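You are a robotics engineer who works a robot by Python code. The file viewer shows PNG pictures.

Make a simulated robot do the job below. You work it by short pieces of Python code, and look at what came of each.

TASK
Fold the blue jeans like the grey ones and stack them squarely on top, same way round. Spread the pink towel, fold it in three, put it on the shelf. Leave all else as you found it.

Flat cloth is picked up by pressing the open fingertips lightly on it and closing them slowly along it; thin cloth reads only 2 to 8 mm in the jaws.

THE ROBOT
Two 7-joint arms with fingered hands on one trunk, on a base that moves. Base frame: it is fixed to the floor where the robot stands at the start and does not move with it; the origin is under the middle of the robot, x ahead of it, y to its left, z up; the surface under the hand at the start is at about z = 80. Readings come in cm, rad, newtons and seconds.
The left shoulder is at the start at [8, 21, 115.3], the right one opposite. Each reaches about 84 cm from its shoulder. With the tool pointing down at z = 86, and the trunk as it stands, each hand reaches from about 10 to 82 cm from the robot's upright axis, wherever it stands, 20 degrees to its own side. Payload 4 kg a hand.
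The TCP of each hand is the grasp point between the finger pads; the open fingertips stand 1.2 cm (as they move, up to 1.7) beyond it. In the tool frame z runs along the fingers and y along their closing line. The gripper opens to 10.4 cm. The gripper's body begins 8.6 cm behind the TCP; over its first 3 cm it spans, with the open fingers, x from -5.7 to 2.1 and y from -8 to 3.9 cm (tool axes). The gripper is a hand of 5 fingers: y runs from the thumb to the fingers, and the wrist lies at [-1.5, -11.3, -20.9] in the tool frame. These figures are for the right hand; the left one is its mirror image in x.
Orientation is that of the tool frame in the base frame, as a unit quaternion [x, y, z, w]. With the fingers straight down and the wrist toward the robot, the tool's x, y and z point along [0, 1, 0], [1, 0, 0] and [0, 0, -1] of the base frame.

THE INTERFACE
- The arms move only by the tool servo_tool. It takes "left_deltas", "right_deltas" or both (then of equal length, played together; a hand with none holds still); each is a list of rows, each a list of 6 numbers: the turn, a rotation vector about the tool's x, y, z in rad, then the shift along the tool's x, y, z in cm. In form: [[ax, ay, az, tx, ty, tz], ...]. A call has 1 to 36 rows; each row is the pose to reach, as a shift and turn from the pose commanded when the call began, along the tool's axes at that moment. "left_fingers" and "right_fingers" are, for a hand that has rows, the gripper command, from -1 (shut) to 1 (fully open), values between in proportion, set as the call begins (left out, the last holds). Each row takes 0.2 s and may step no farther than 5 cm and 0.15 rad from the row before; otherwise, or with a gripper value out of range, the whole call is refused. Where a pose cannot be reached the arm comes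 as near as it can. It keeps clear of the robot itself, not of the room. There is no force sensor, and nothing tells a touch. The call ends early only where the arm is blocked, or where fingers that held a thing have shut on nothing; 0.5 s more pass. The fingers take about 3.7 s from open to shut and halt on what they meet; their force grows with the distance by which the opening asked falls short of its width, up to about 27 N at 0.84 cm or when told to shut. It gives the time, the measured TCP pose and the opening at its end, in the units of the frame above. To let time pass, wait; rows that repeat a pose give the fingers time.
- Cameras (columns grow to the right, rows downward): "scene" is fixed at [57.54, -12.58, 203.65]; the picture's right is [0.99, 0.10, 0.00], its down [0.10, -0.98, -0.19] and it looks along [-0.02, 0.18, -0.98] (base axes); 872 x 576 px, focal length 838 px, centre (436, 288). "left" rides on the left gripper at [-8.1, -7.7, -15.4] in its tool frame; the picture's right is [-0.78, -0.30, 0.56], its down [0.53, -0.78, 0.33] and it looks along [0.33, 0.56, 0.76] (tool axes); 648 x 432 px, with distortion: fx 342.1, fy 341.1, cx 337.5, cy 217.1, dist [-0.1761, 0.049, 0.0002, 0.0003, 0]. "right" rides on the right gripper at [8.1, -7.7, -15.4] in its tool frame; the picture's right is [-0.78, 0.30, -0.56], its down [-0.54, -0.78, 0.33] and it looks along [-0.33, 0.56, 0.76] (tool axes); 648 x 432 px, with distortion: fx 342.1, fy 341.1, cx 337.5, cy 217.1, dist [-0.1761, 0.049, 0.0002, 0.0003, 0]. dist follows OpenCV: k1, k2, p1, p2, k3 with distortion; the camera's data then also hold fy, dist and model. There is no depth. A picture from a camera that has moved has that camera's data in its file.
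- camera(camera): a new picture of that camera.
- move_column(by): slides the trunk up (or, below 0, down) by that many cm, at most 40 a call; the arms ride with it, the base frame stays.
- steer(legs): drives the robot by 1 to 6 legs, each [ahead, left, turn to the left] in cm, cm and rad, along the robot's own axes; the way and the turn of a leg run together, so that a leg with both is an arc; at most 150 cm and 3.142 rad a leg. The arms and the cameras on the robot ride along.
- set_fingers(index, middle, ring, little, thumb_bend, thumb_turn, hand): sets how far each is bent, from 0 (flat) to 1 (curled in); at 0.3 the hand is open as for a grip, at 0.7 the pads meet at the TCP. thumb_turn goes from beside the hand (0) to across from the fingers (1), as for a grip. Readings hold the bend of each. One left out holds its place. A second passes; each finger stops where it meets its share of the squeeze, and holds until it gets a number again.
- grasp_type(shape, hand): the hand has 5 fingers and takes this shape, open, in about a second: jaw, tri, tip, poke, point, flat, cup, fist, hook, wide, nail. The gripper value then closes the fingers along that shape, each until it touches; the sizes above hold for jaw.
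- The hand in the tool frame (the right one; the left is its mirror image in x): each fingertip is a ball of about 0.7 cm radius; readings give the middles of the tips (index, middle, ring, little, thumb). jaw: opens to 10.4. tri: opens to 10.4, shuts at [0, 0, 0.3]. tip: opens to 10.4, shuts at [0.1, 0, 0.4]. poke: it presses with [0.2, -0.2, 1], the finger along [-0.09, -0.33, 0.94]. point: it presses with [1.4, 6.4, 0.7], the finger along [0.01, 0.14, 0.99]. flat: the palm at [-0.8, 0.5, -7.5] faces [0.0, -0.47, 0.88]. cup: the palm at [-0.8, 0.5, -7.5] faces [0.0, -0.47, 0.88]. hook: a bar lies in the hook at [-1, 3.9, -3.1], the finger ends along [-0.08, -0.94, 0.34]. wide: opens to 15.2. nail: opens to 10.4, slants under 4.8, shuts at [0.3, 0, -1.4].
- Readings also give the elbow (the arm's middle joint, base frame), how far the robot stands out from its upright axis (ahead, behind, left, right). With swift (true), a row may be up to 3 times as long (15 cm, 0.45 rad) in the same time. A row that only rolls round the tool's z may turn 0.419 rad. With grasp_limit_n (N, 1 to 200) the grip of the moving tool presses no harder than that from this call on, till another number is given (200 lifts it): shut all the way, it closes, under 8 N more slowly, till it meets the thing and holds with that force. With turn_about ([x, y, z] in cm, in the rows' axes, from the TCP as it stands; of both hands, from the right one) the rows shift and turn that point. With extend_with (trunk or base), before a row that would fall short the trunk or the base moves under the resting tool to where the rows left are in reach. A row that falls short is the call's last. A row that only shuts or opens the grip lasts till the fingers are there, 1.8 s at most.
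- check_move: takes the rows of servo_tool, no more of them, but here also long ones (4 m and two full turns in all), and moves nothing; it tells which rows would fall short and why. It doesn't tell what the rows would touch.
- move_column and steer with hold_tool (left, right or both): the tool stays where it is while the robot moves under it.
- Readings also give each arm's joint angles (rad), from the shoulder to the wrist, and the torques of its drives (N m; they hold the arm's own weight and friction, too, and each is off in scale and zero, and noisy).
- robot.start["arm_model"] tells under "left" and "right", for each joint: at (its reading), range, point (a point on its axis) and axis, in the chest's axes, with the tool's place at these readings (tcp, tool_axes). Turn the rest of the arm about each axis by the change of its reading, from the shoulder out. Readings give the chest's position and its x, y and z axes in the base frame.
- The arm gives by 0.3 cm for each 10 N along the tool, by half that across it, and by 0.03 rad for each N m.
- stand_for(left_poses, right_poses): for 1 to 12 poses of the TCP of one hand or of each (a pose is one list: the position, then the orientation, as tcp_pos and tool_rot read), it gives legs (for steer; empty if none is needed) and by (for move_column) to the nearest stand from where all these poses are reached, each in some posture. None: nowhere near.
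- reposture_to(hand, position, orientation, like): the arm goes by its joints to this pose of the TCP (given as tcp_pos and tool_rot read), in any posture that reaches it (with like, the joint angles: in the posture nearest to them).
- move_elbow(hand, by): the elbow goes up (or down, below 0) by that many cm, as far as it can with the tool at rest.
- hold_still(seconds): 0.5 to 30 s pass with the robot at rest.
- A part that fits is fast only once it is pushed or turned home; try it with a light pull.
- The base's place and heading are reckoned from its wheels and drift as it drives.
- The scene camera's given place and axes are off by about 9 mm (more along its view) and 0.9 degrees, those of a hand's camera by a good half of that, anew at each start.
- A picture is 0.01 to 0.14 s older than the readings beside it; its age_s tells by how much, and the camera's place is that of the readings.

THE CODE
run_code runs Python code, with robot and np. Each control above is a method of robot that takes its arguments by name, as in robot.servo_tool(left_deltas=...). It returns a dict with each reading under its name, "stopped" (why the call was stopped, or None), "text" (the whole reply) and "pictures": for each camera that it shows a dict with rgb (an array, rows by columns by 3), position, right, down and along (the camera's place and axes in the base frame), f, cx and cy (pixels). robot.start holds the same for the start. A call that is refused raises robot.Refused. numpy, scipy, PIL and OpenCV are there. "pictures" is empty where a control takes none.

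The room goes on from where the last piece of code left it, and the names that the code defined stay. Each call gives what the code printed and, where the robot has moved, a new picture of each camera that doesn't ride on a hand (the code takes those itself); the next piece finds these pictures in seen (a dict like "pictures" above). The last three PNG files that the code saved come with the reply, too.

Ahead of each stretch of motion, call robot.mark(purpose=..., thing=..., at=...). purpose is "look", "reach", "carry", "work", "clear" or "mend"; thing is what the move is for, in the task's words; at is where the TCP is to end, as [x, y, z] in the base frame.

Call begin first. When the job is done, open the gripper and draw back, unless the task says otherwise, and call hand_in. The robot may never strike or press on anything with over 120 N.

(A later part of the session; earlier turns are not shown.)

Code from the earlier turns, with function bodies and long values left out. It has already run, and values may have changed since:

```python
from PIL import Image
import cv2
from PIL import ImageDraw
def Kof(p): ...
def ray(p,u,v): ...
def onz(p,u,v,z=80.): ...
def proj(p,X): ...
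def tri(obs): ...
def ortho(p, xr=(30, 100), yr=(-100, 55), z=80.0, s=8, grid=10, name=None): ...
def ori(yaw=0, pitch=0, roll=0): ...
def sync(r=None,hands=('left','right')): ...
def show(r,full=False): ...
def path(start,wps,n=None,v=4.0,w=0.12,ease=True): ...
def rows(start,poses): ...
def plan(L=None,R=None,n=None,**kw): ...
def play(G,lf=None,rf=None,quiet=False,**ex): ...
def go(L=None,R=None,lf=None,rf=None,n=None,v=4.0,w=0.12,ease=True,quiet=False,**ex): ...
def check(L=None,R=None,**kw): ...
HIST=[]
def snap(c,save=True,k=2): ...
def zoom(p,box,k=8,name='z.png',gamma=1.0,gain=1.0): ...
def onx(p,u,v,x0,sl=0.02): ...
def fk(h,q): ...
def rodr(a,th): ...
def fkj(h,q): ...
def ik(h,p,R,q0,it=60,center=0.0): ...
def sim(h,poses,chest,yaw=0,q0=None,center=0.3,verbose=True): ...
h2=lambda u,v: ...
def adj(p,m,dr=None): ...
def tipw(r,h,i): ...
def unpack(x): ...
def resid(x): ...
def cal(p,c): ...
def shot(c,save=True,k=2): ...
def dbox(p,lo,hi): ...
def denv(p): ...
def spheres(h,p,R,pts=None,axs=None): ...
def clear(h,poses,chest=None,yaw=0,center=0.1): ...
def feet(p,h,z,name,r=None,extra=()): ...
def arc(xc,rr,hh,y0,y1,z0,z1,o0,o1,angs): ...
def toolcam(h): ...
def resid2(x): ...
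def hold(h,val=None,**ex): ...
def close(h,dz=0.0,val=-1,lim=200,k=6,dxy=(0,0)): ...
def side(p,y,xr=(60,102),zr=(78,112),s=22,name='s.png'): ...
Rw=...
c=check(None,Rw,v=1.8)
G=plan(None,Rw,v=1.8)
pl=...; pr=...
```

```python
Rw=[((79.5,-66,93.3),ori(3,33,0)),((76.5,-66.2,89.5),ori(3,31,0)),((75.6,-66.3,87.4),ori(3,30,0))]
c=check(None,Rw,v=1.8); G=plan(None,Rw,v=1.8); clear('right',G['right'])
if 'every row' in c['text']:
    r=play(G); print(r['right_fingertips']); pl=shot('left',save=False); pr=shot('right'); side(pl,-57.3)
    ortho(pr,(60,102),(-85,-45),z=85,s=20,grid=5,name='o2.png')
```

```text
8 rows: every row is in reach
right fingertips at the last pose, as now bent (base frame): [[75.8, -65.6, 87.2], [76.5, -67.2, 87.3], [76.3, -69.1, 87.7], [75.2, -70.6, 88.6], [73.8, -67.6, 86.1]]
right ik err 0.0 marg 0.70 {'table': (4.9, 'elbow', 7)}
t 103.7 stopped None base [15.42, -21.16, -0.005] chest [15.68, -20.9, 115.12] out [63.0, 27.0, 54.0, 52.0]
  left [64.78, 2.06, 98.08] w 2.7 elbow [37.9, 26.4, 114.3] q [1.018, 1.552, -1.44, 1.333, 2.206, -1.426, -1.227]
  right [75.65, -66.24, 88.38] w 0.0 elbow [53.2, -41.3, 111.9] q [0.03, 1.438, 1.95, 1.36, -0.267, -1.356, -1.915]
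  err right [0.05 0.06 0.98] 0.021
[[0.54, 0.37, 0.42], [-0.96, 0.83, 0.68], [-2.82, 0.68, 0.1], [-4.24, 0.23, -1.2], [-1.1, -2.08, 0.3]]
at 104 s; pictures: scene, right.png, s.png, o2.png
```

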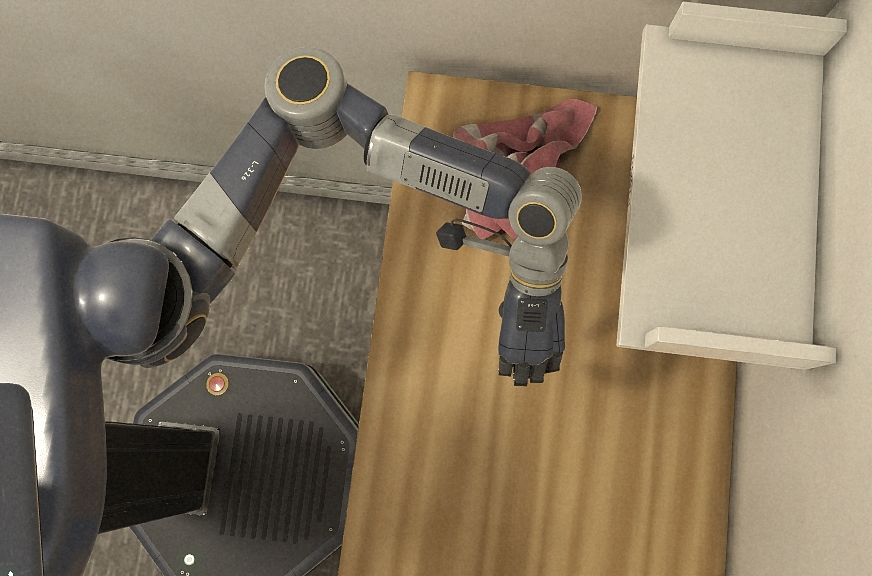

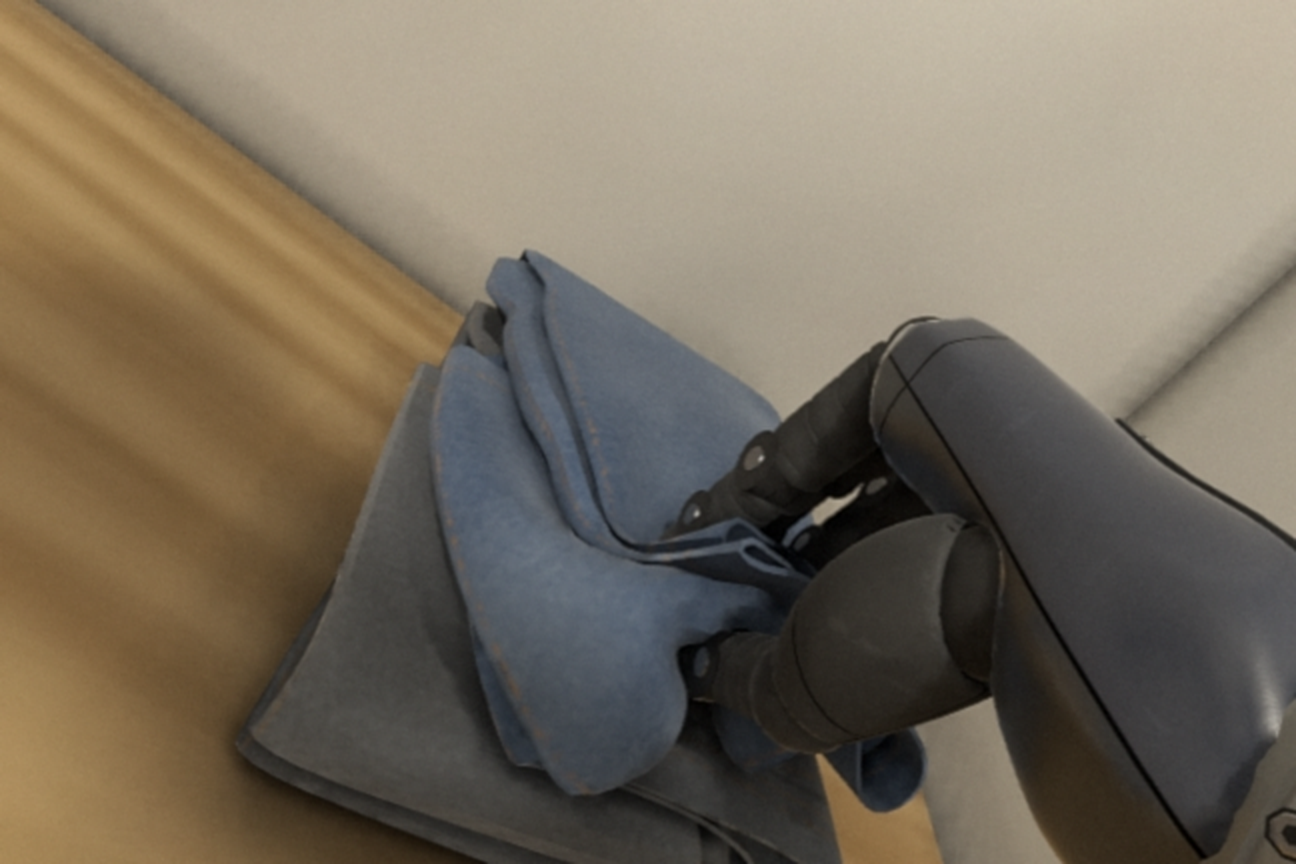

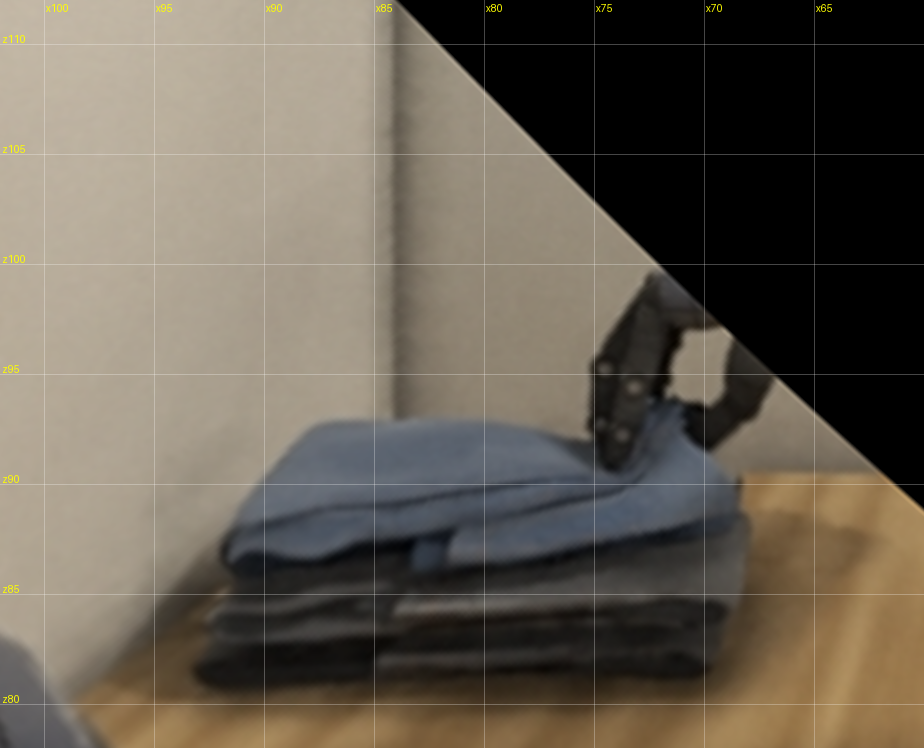

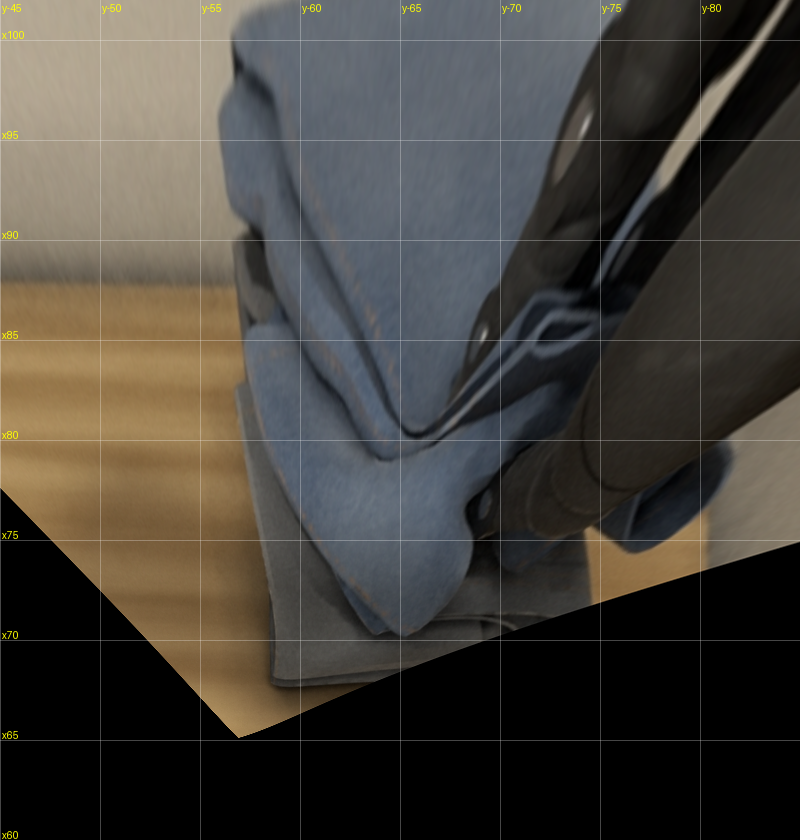

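```python
robot.mark(purpose='clear',thing='blue jeans',at=[68,-62,100])
G={'right':[(np.array([75.6,-66.3,88.4]),ori(3,30,0))]}
G['right']+=path(G['right'][0],[((72.6,-66.5,88.8),ori(3,22,0))],n=11,ease=False)
r=play(G,rf=0.52); print([tipw(r,'right',i).round(2) for i in (0,1,4)])
pl=shot('left',save=False); pr=shot('right'); side(pl,-57.3)
```

```text
t 107.1 stopped None base [15.42, -21.16, -0.005] chest [15.8, -21.01, 115.45] out [63.0, 27.0, 54.0, 52.0]
  left [64.85, 1.95, 98.08] w 2.7 elbow [37.8, 26.4, 114.5] q [1.019, 1.546, -1.443, 1.337, 2.203, -1.421, -1.229]
  right [72.46, -66.5, 88.96] w 7.96 elbow [53.2, -40.2, 113.0] q [-0.005, 1.47, 1.862, 1.45, -0.443, -1.384, -1.815]
  err right [-0.14  0.    0.16] 0.005
[array([ 76.91, -65.67,  90.35]), array([ 77.  , -67.31,  90.25]), array([ 68.12, -66.72,  86.95])]
at 107 s; pictures: scene, right.png, s.png
```

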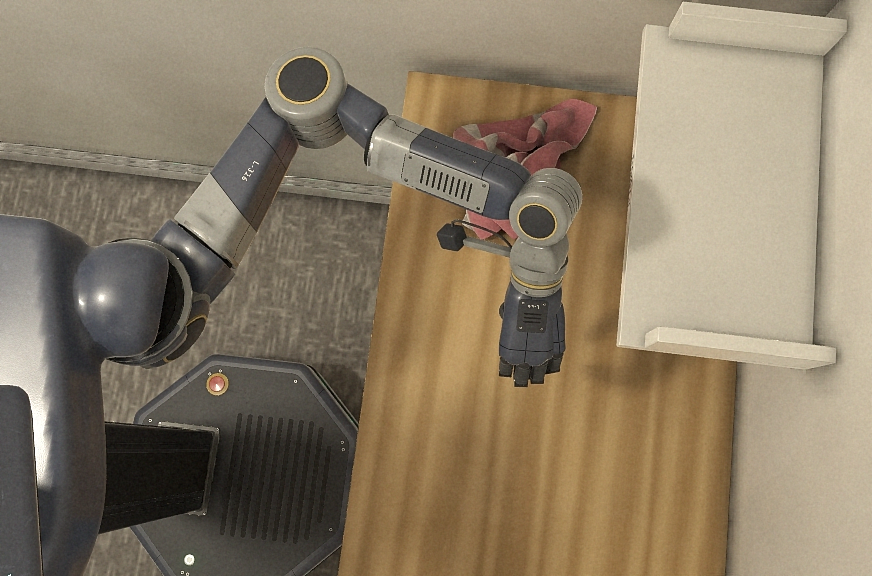

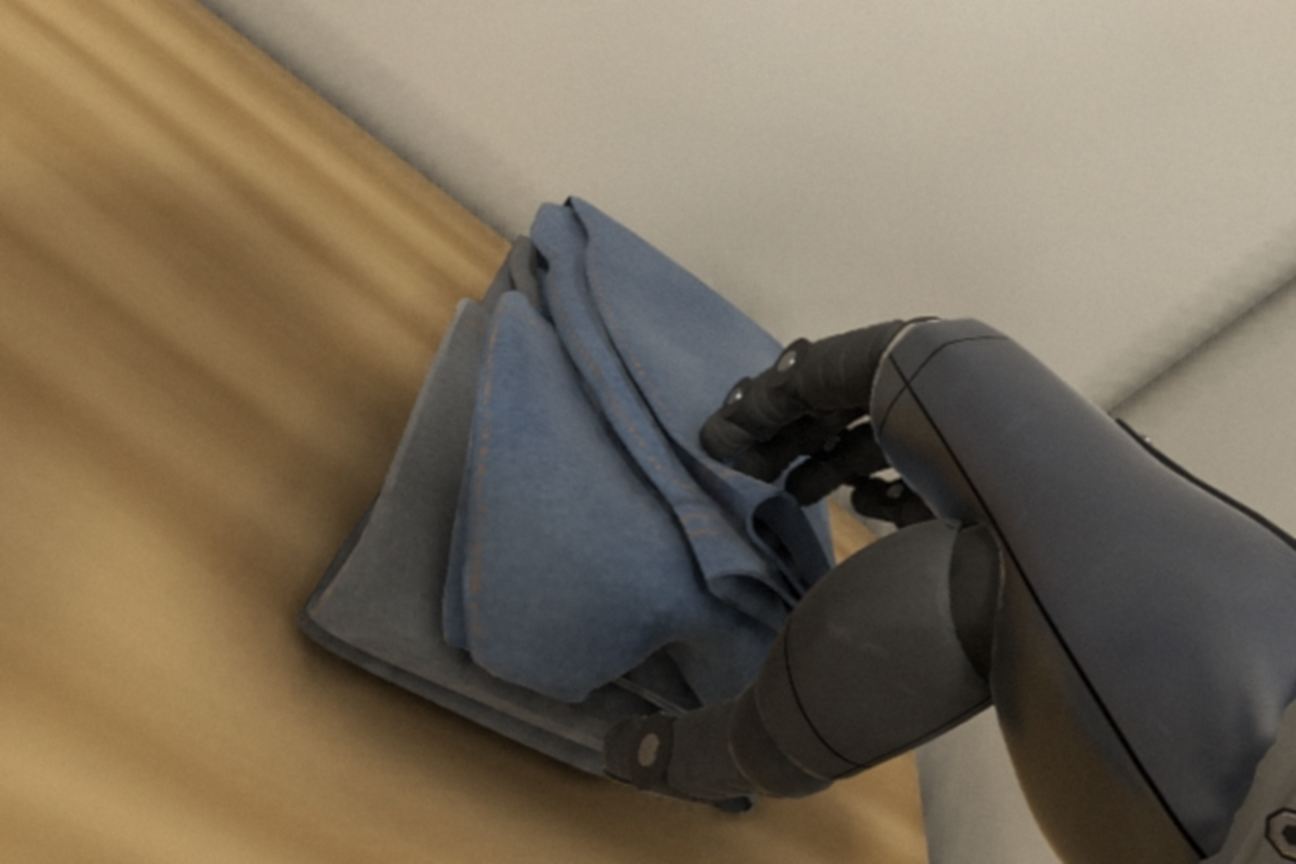

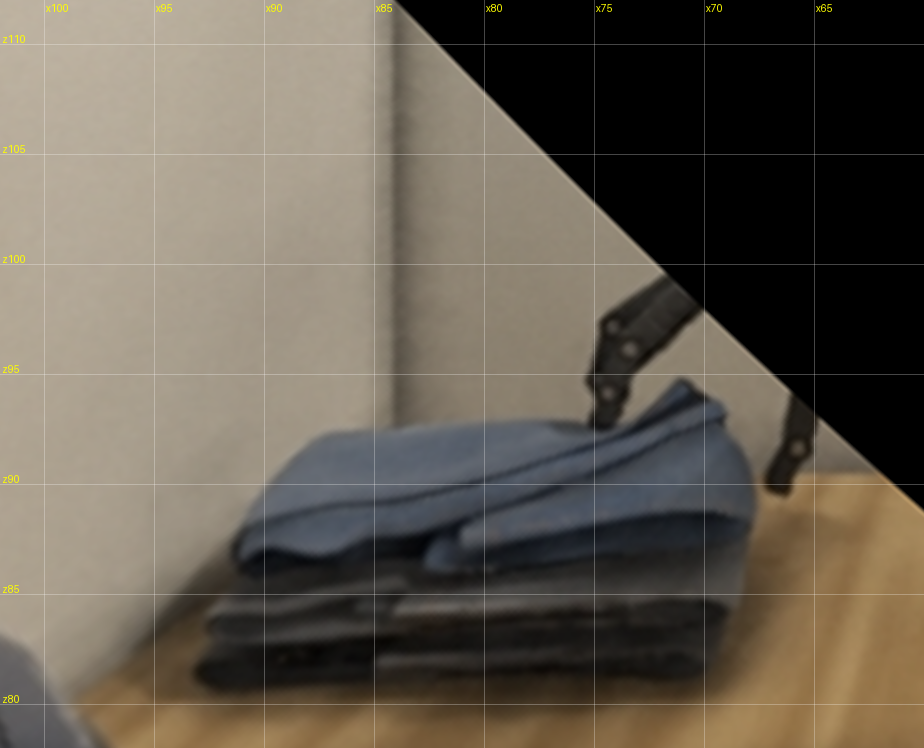

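```python
Rw=[((71,-66.5,94),ori(0,16,0)),((70,-72,103),ori(-12,0,0))]
c=check(None,Rw,v=3); G=plan(None,Rw,v=3); clear('right',G['right'])
if 'every row' in c['text']:
    r=play(G); pl=shot('left',save=False); pr=shot('right'); side(pl,-57.3)
    ortho(pr,(60,102),(-85,-45),z=86,s=20,grid=5,name='o2.png')
```

```text
6 rows: every row is in reach
right fingertips at the last pose, as now bent (base frame): [[74.6, -72.4, 102.7], [74.2, -74.1, 102.7], [73.9, -75.6, 103.1], [73.5, -77.2, 104.5], [65.1, -71.0, 102.8]]
right ik err 0.0 marg 0.49 {}
t 108.8 stopped None base [15.41, -21.16, -0.005] chest [15.8, -21.05, 115.32] out [62.0, 27.0, 54.0, 57.0]
  left [64.85, 1.92, 98.09] w 2.7 elbow [37.8, 26.4, 114.4] q [1.019, 1.548, -1.442, 1.337, 2.204, -1.422, -1.227]
  right [69.82, -72.05, 103.19] w 7.96 elbow [52.9, -41.8, 120.6] q [0.051, 1.754, 1.489, 1.253, -1.141, -1.417, -1.122]
  err right [-0.18 -0.05  0.19] 0.006
at 109 s; pictures: scene, right.png, s.png, o2.png
```

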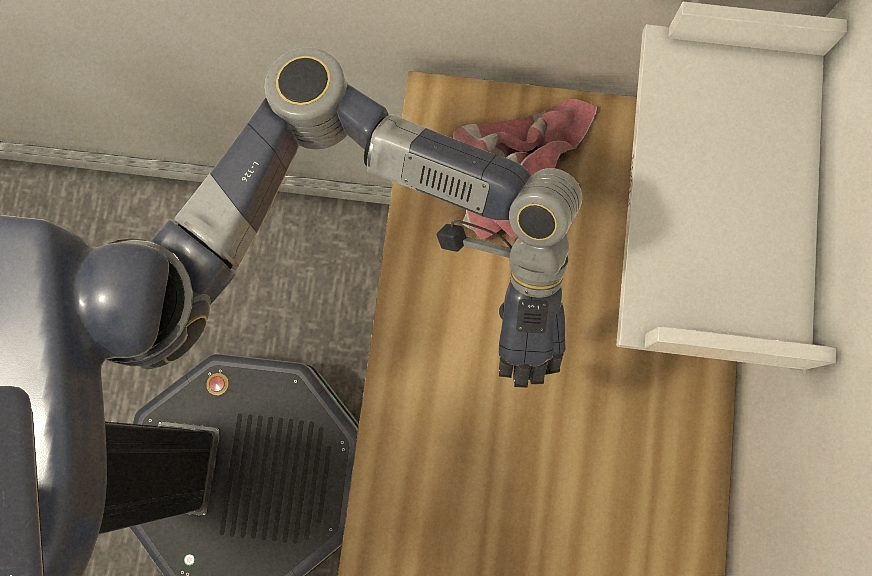

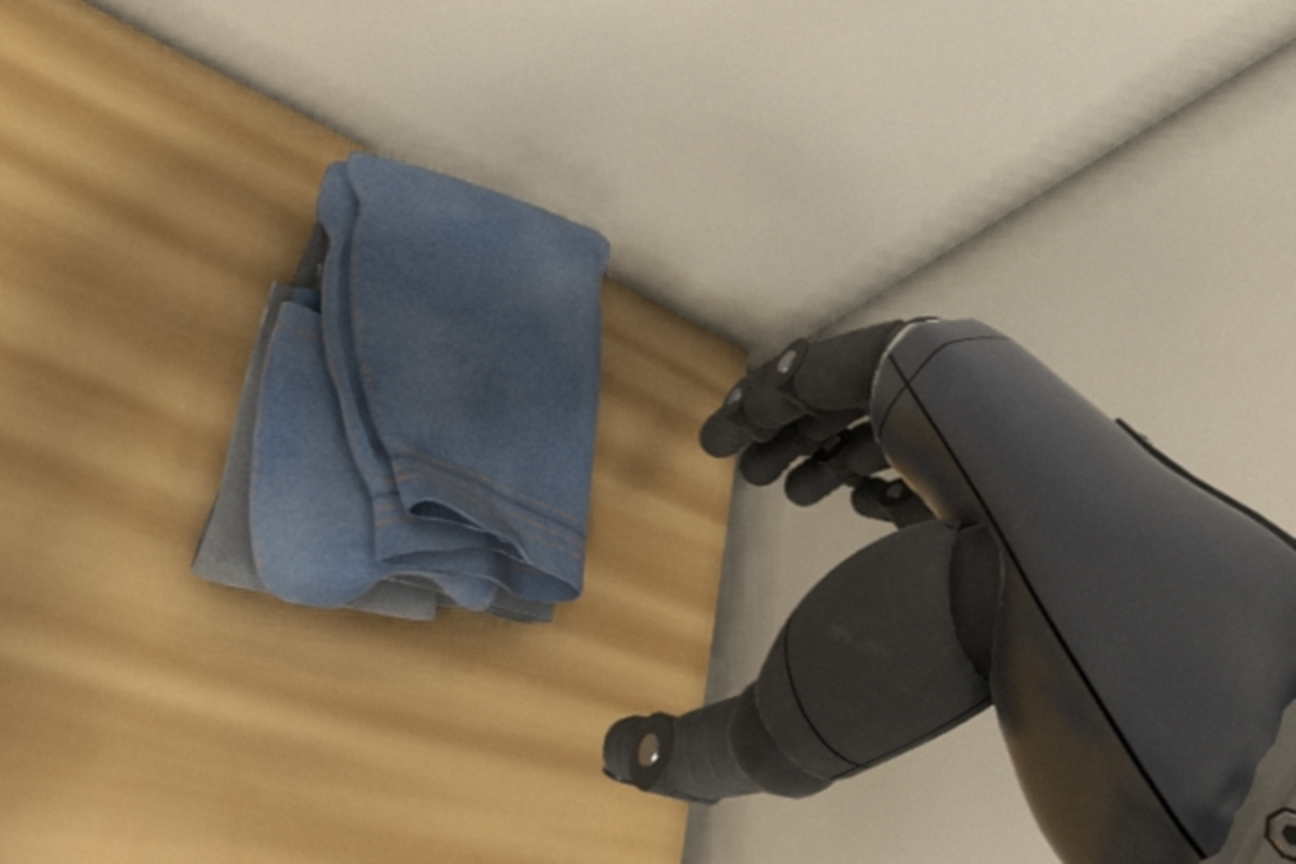

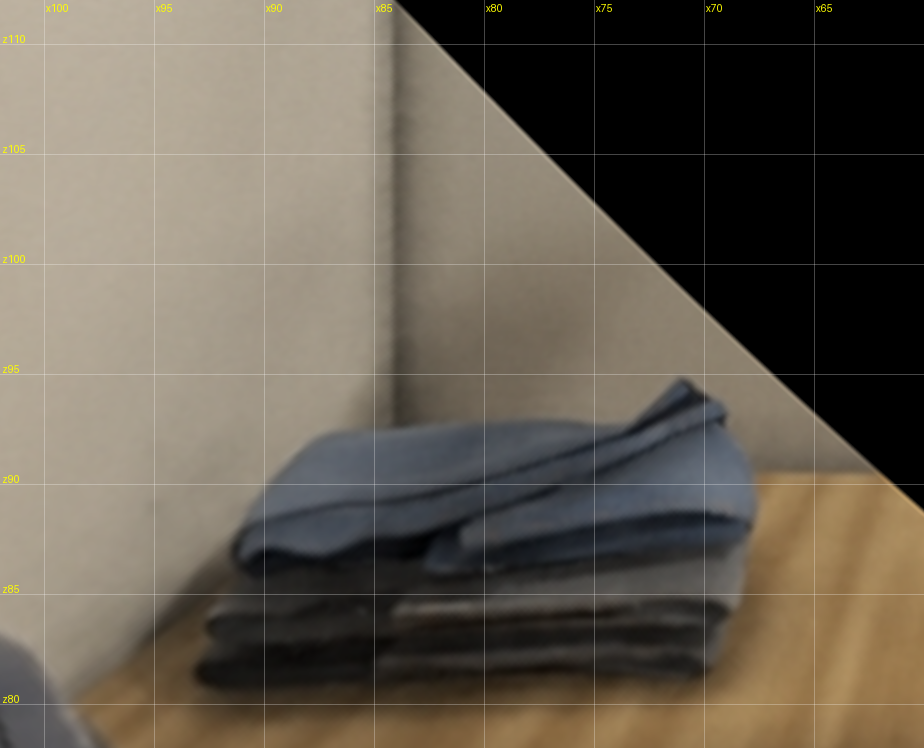

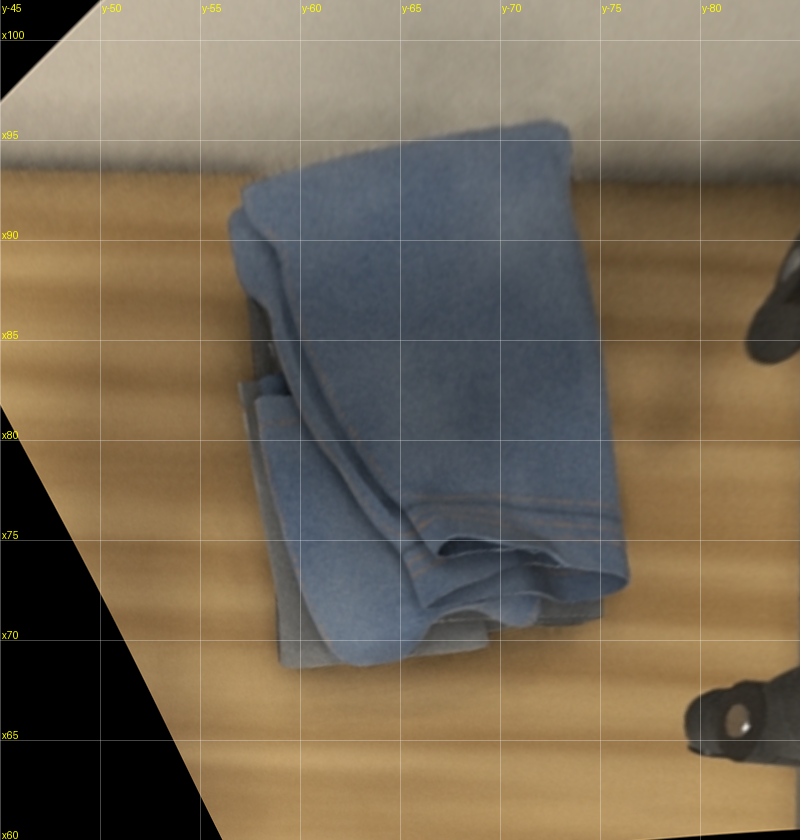

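```python
PR7=pr; PL7=pl
zoom(pr,(85,200,305,325),6,'z.png',gamma=0.6,gain=1.4)
zoom(pl,(190,0,320,135),8,'z2.png',gamma=0.6,gain=1.5)
prev=cal([p for c,p in HIST if c=='right'][-2],'right'); PR6=prev
zoom(prev,(140,200,430,400),4,'z3.png',gamma=0.6,gain=1.4)
print('lower waist corner',tri([(pr,*h2(377,562)),(prev,*h2(707,586))]))
print('upper waist corner',tri([(pr,*h2(410,510)),(prev,*h2(750,520))]))
print('hem corner',tri([(pr,*h2(283,302)),(prev,*h2(503,293))]))
print('far left',tri([(pr,*h2(352,153)),(prev,*h2(572,196))]))
print('grey near left',tri([(pr,*h2(194,574)),(prev,*h2(305,614))]), 'grey hem',tri([(pr,*h2(273,283)),(prev,*h2(462,299))]))
```

```text
lower waist corner (array([ 70.51, -65.64,  90.52]), [0.03, 0.03])
upper waist corner (array([ 72.69, -66.18,  91.27]), [0.06, 0.06])
hem corner (array([ 81.47, -57.88,  86.99]), [0.02, 0.02])
far left (array([ 90.75, -57.45,  87.96]), [0.0, 0.0])
grey near left (array([ 69.05, -58.8 ,  83.35]), [0.13, 0.13]) grey hem (array([ 83.76, -56.63,  84.24]), [0.03, 0.03])
at 109 s; pictures: z.png, z2.png, z3.png
```

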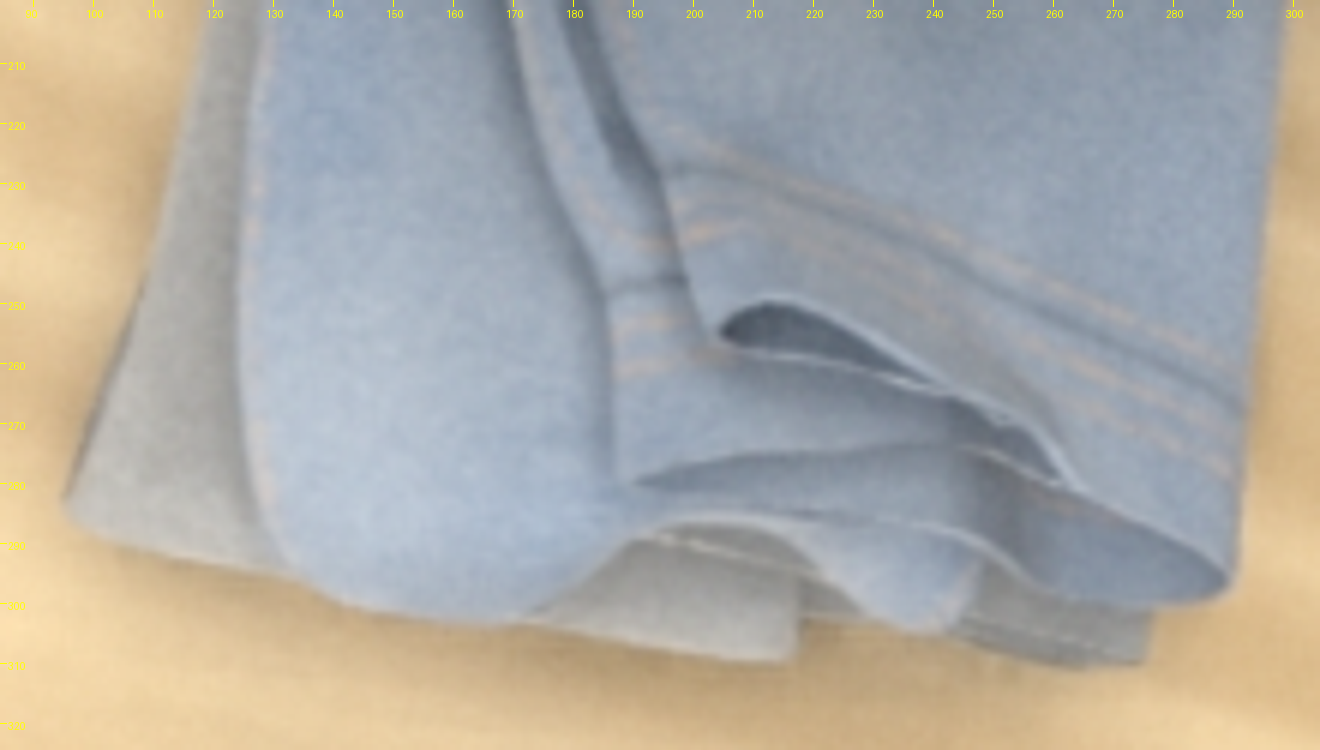

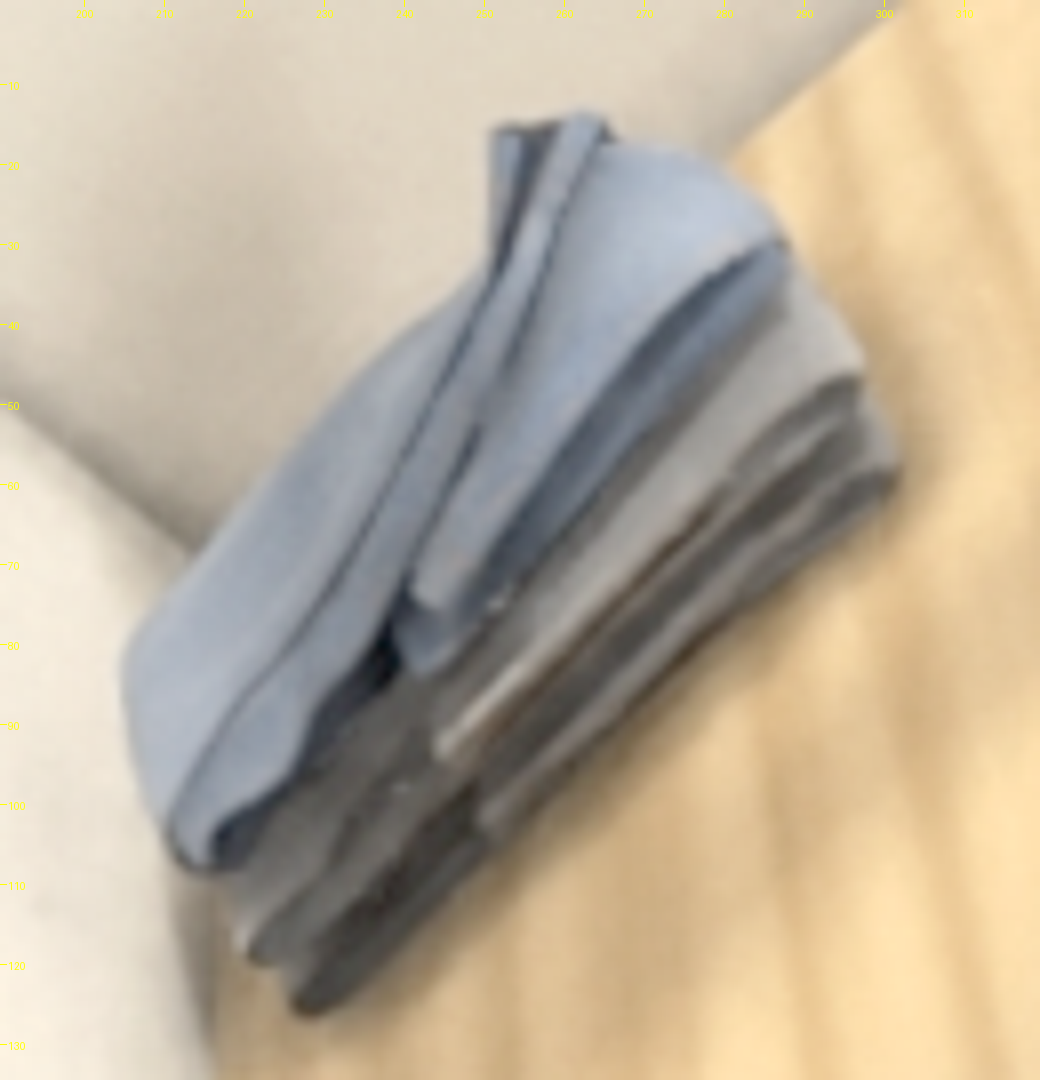

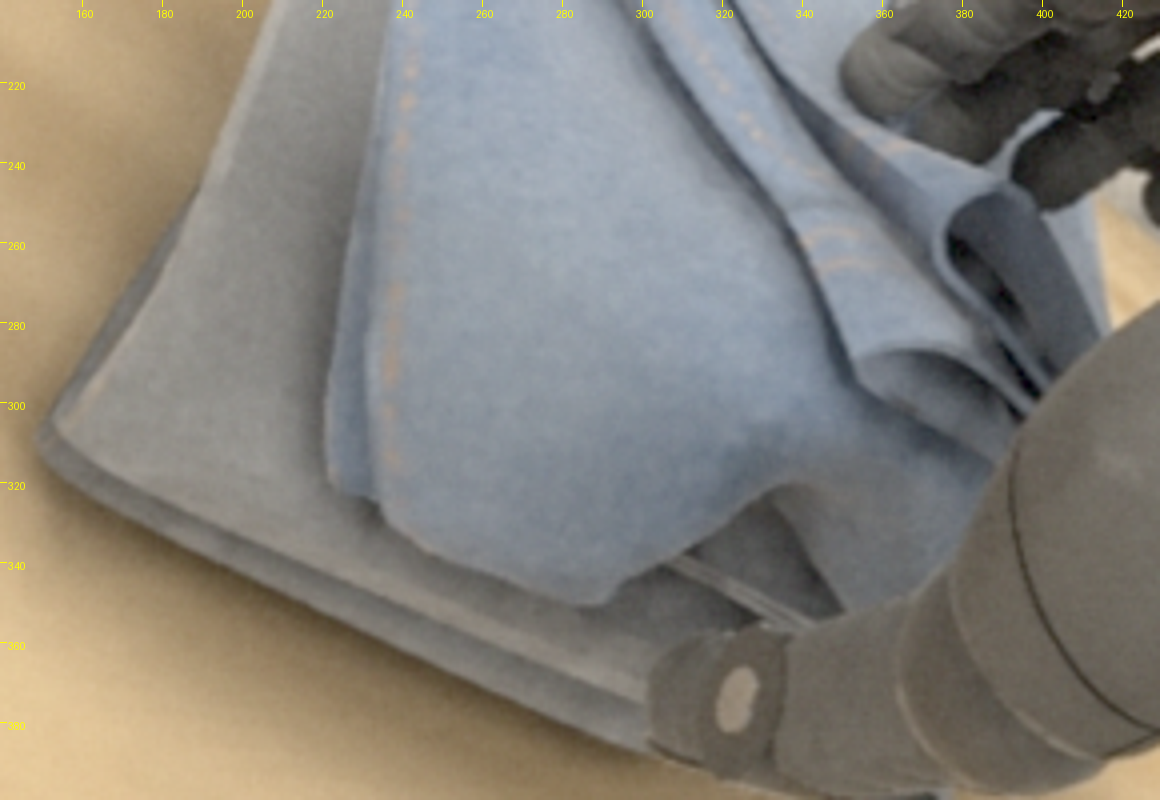

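```python
robot.mark(purpose='mend',thing='blue jeans',at=[75,-59.3,89])
O=ori(0,30,0)
Rw=[((74,-64.5,96),ori(-3,22,0)),((74.9,-62.6,92),O),((74.9,-62.6,89.3),O)]
c=check(None,Rw,v=3)
if 'every row' in c['text']:
    r=go(None,Rw,v=3); print([tipw(r,'right',i).round(2) for i in (0,1,4)],r['right_joint torques'])
    pl=shot('left',save=False); pr=shot('right'); side(pl,-60)
```

```text
7 rows: every row is in reach
right fingertips at the last pose, as now bent (base frame): [[79.0, -62.0, 91.4], [79.0, -63.7, 91.4], [78.8, -65.3, 91.7], [78.1, -66.9, 93.0], [70.7, -62.6, 86.7]]
t 110.6 stopped None base [15.42, -21.16, -0.005] chest [15.75, -20.97, 115.19] out [65.0, 27.0, 54.0, 47.0]
  left [64.82, 1.99, 98.1] w 2.7 elbow [37.9, 26.4, 114.2] q [1.018, 1.546, -1.435, 1.335, 2.199, -1.428, -1.223]
  right [74.67, -62.61, 89.53] w 7.9 elbow [52.6, -35.9, 112.5] q [-0.154, 1.456, 1.93, 1.55, -0.225, -1.319, -1.864]
  err right [-0.23 -0.01  0.23] 0.005
[array([ 78.91, -62.04,  91.54]), array([ 78.93, -63.68,  91.45]), array([ 70.85, -62.66,  87.  ])] [-0.02, 11.12, -3.31, 0.2, 0.65, -0.27, 0.12]
at 111 s; pictures: scene, right.png, s.png
```

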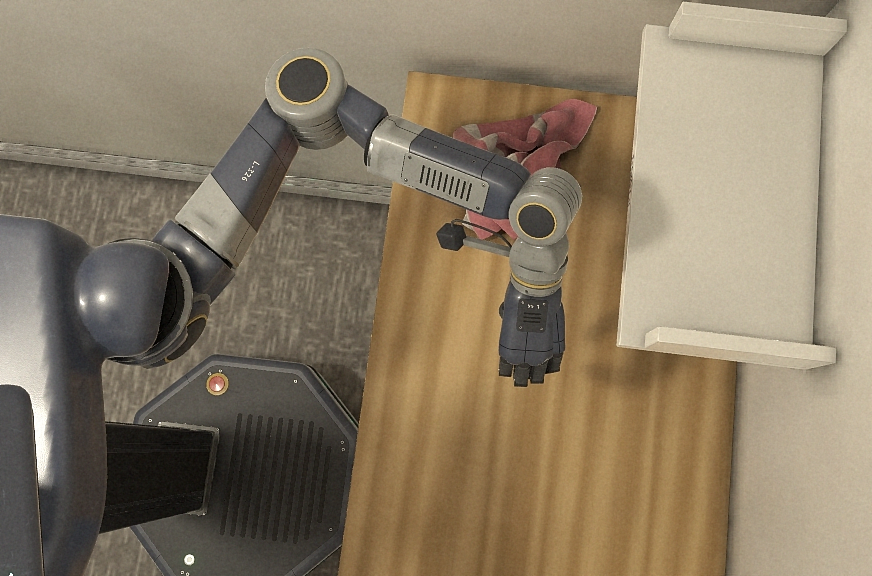

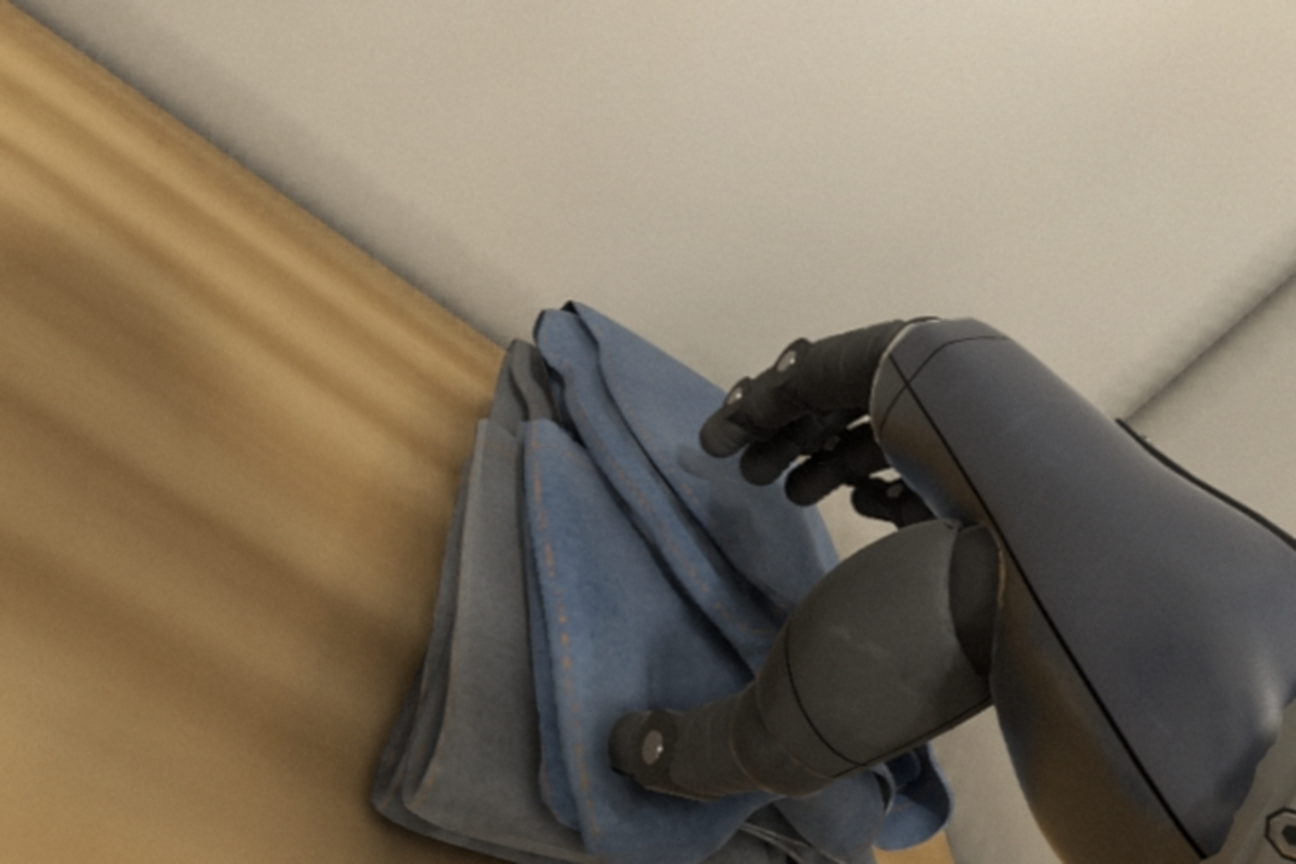

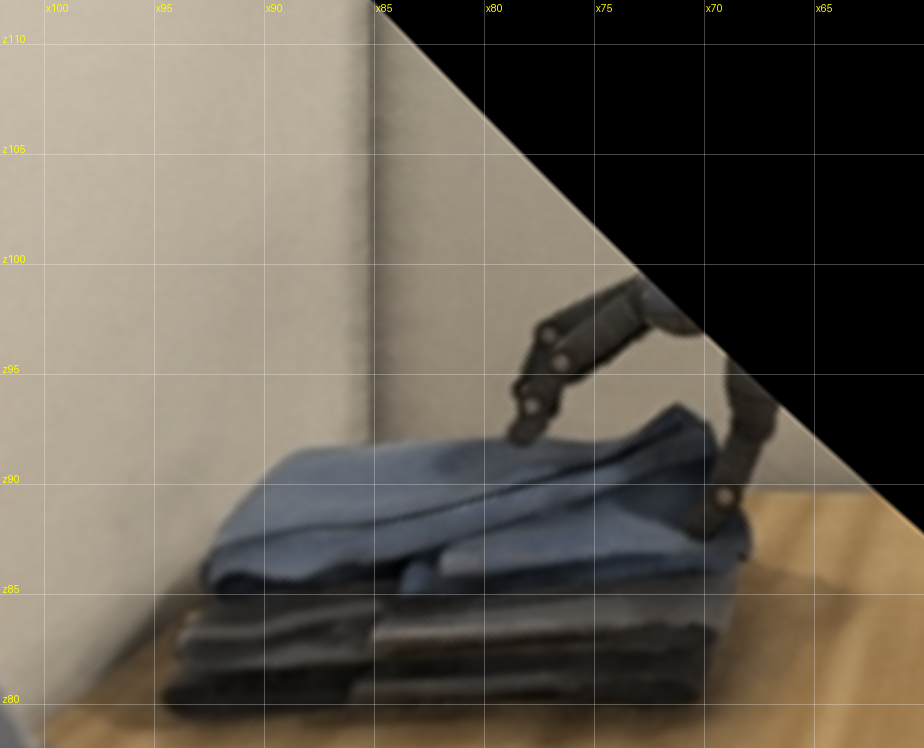

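```python
r=go(None,[((74.8,-59.5,88.9),O)],v=0.7); print([tipw(r,'right',i).round(2) for i in (0,1,4)])
p1=shot('right',save=False); zoom(p1,(130,130,500,432),3,'z.png',gamma=0.7,gain=1.3)
robot.mark(purpose='clear',thing='blue jeans',at=[68,-66,101])
Rw=[((74,-59.7,93),ori(0,26,0)),((68,-67,101),ori(-12,4,0))]
r=go(None,Rw,v=3); pl=shot('left',save=False); pr=shot('right'); side(pl,-60)
```

```text
t 112.1 stopped None base [15.41, -21.16, -0.005] chest [15.79, -20.98, 115.29] out [65.0, 27.0, 54.0, 44.0]
  left [64.83, 1.99, 98.06] w 2.7 elbow [37.8, 26.4, 114.2] q [1.018, 1.545, -1.436, 1.337, 2.197, -1.428, -1.225]
  right [74.59, -59.5, 88.99] w 7.75 elbow [51.9, -33.1, 112.6] q [-0.25, 1.456, 1.965, 1.614, -0.185, -1.292, -1.88]
  err right [-0.21  0.    0.09] 0.006
[array([ 78.84, -58.94,  91.  ]), array([ 78.85, -60.58,  90.9 ]), array([ 70.62, -59.51,  86.32])]
t 114.2 stopped None base [15.41, -21.16, -0.005] chest [15.8, -21.0, 115.28] out [60.0, 27.0, 54.0, 52.0]
  left [64.85, 1.96, 98.08] w 2.7 elbow [37.8, 26.4, 114.3] q [1.018, 1.545, -1.436, 1.335, 2.199, -1.428, -1.225]
  right [67.82, -67.01, 101.02] w 7.75 elbow [52.2, -35.9, 121.1] q [-0.15, 1.766, 1.555, 1.562, -1.082, -1.353, -1.286]
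  err right [-0.18 -0.01  0.02] 0.003
at 114 s; pictures: scene, z.png, right.png, s.png
```

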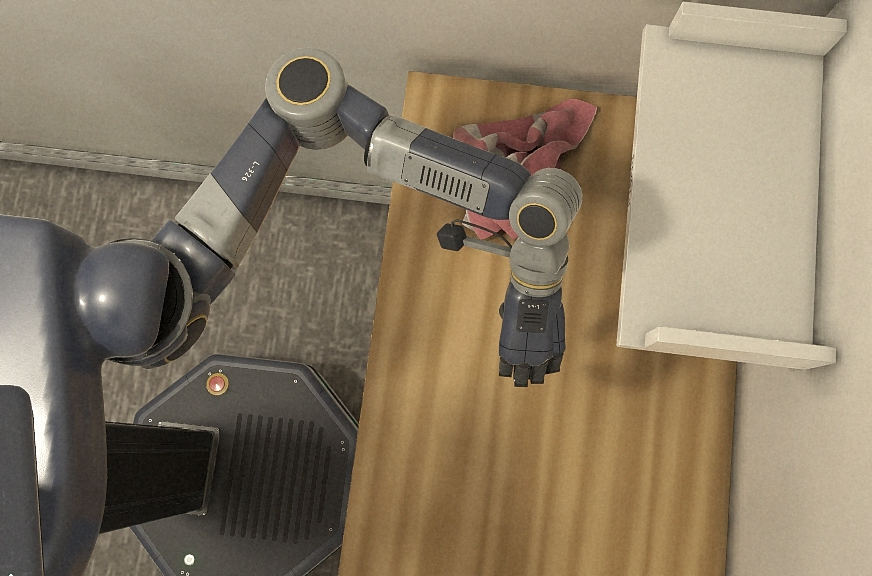

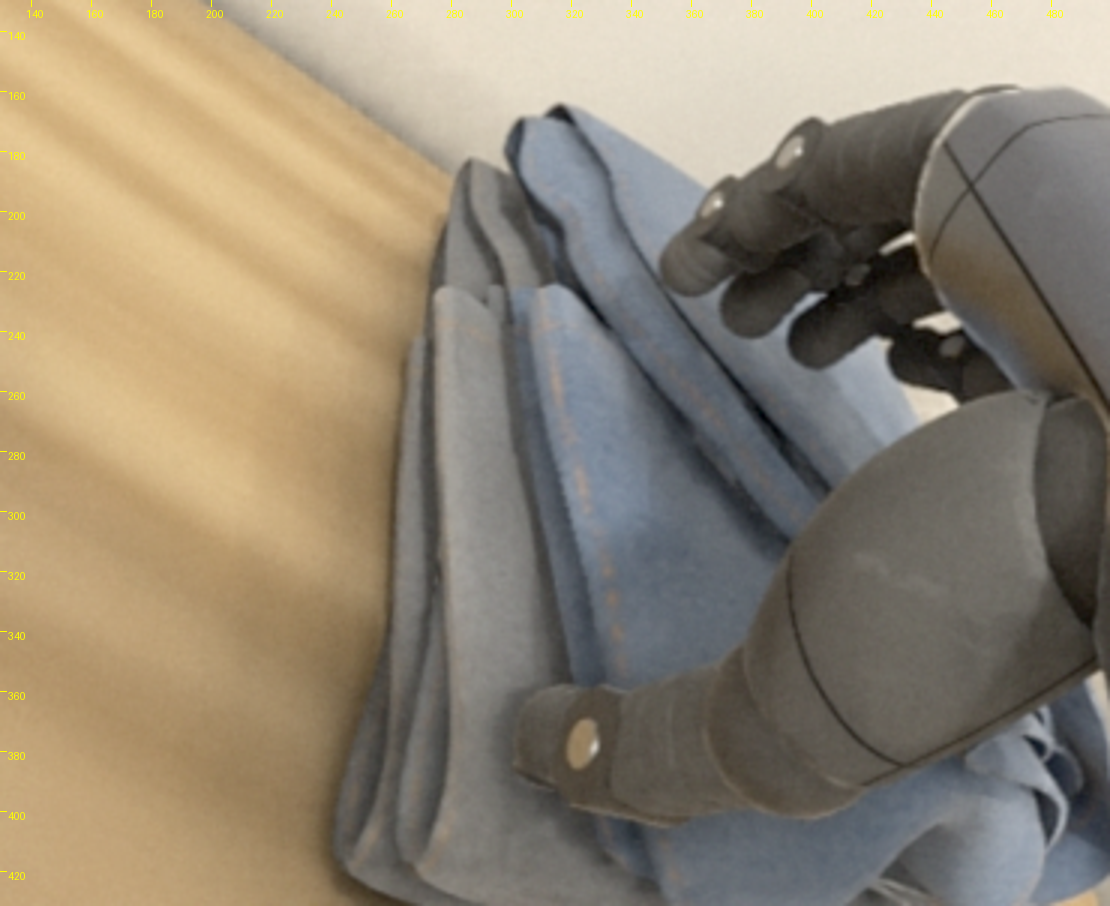

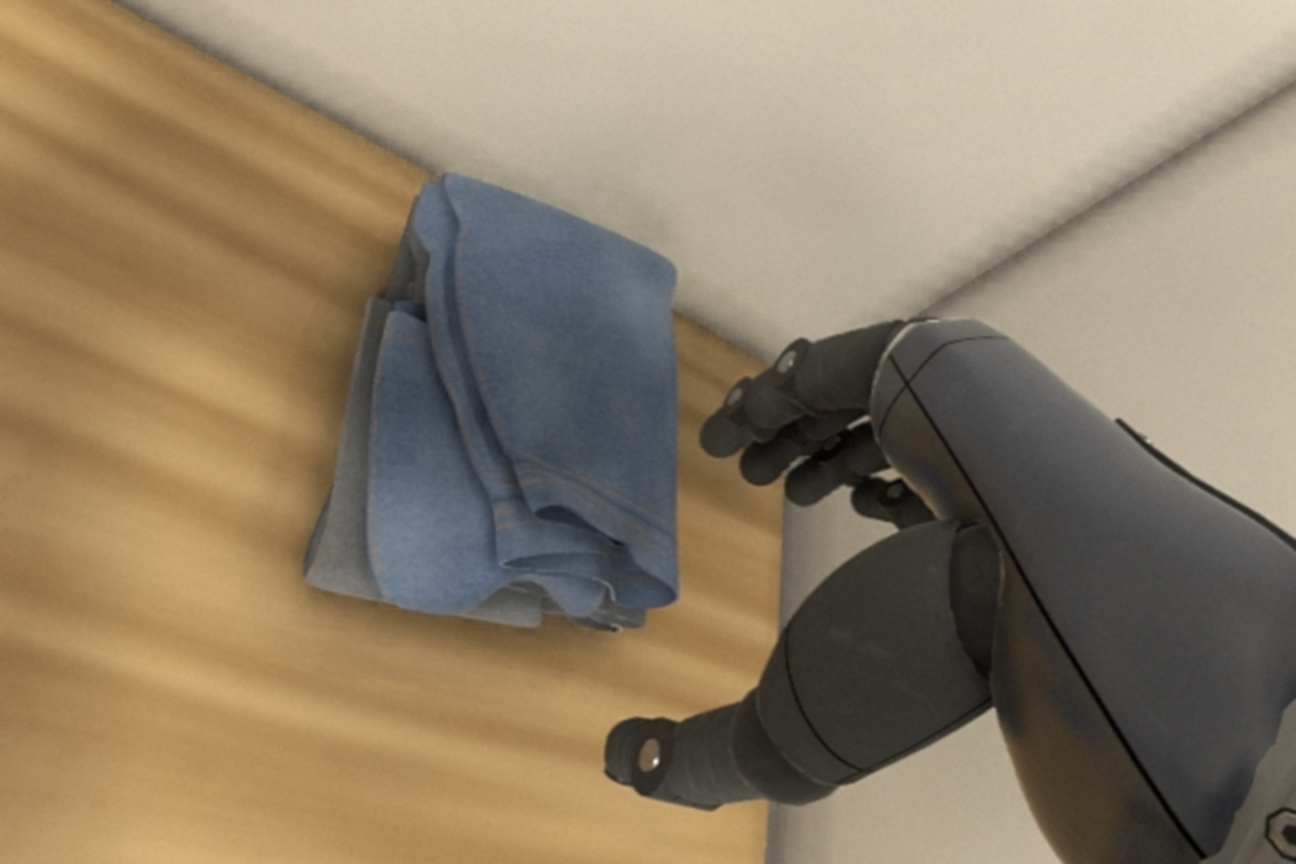

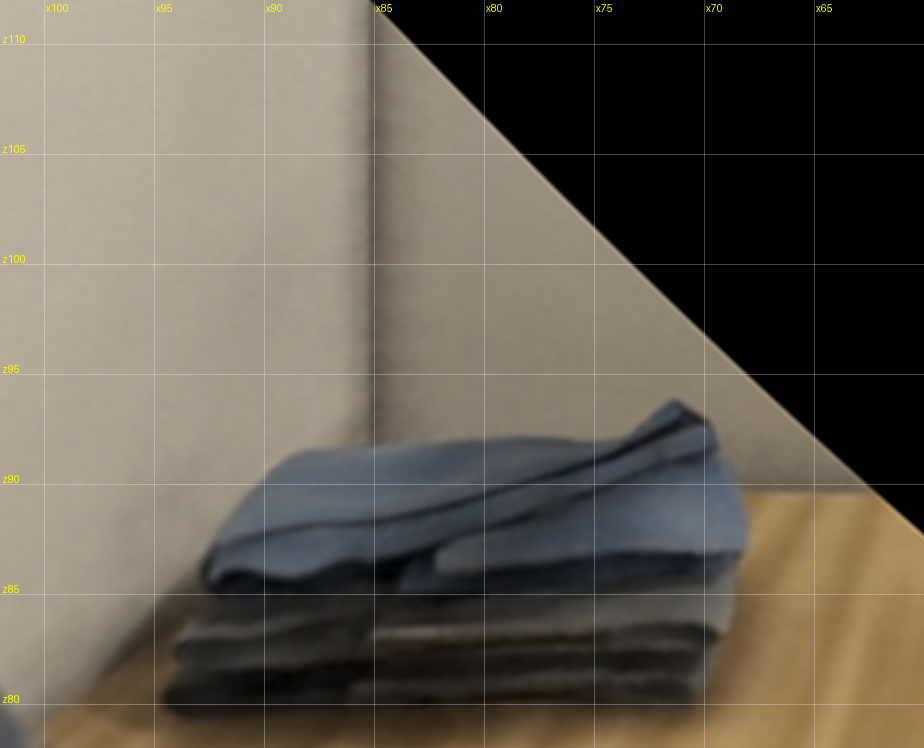

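```python
PR8=pr
zoom(pr,(140,215,350,325),6,'z.png',gamma=0.6,gain=1.4)
print('apex',tri([(PR7,203,284),(PR6,336,319),(PR8,*h2(522,581))]), tri([(PR7,203,284),(p1,444,399)]))
print('left lobe tip',tri([(PR7,168,303),(PR6,288,350),(PR8,*h2(455,614))]))
print('right lobe tip',tri([(PR7,240,304),(PR8,*h2(585,617))]))
print('lower waist corner',tri([(PR8,*h2(500,566)),(PR7,*h2(377,562))]))
```

```text
apex (array([ 71.14, -67.15,  87.51]), [0.21, 0.27, 0.34]) (array([ 71.1 , -67.25,  88.07]), [0.08, 0.08])
left lobe tip (array([ 68.93, -65.06,  86.36]), [0.11, 0.13, 0.16])
right lobe tip (array([ 71.02, -71.9 ,  84.65]), [0.09, 0.09])
lower waist corner (array([ 71.15, -66.01,  87.55]), [0.03, 0.03])
at 114 s; pictures: z.png
```

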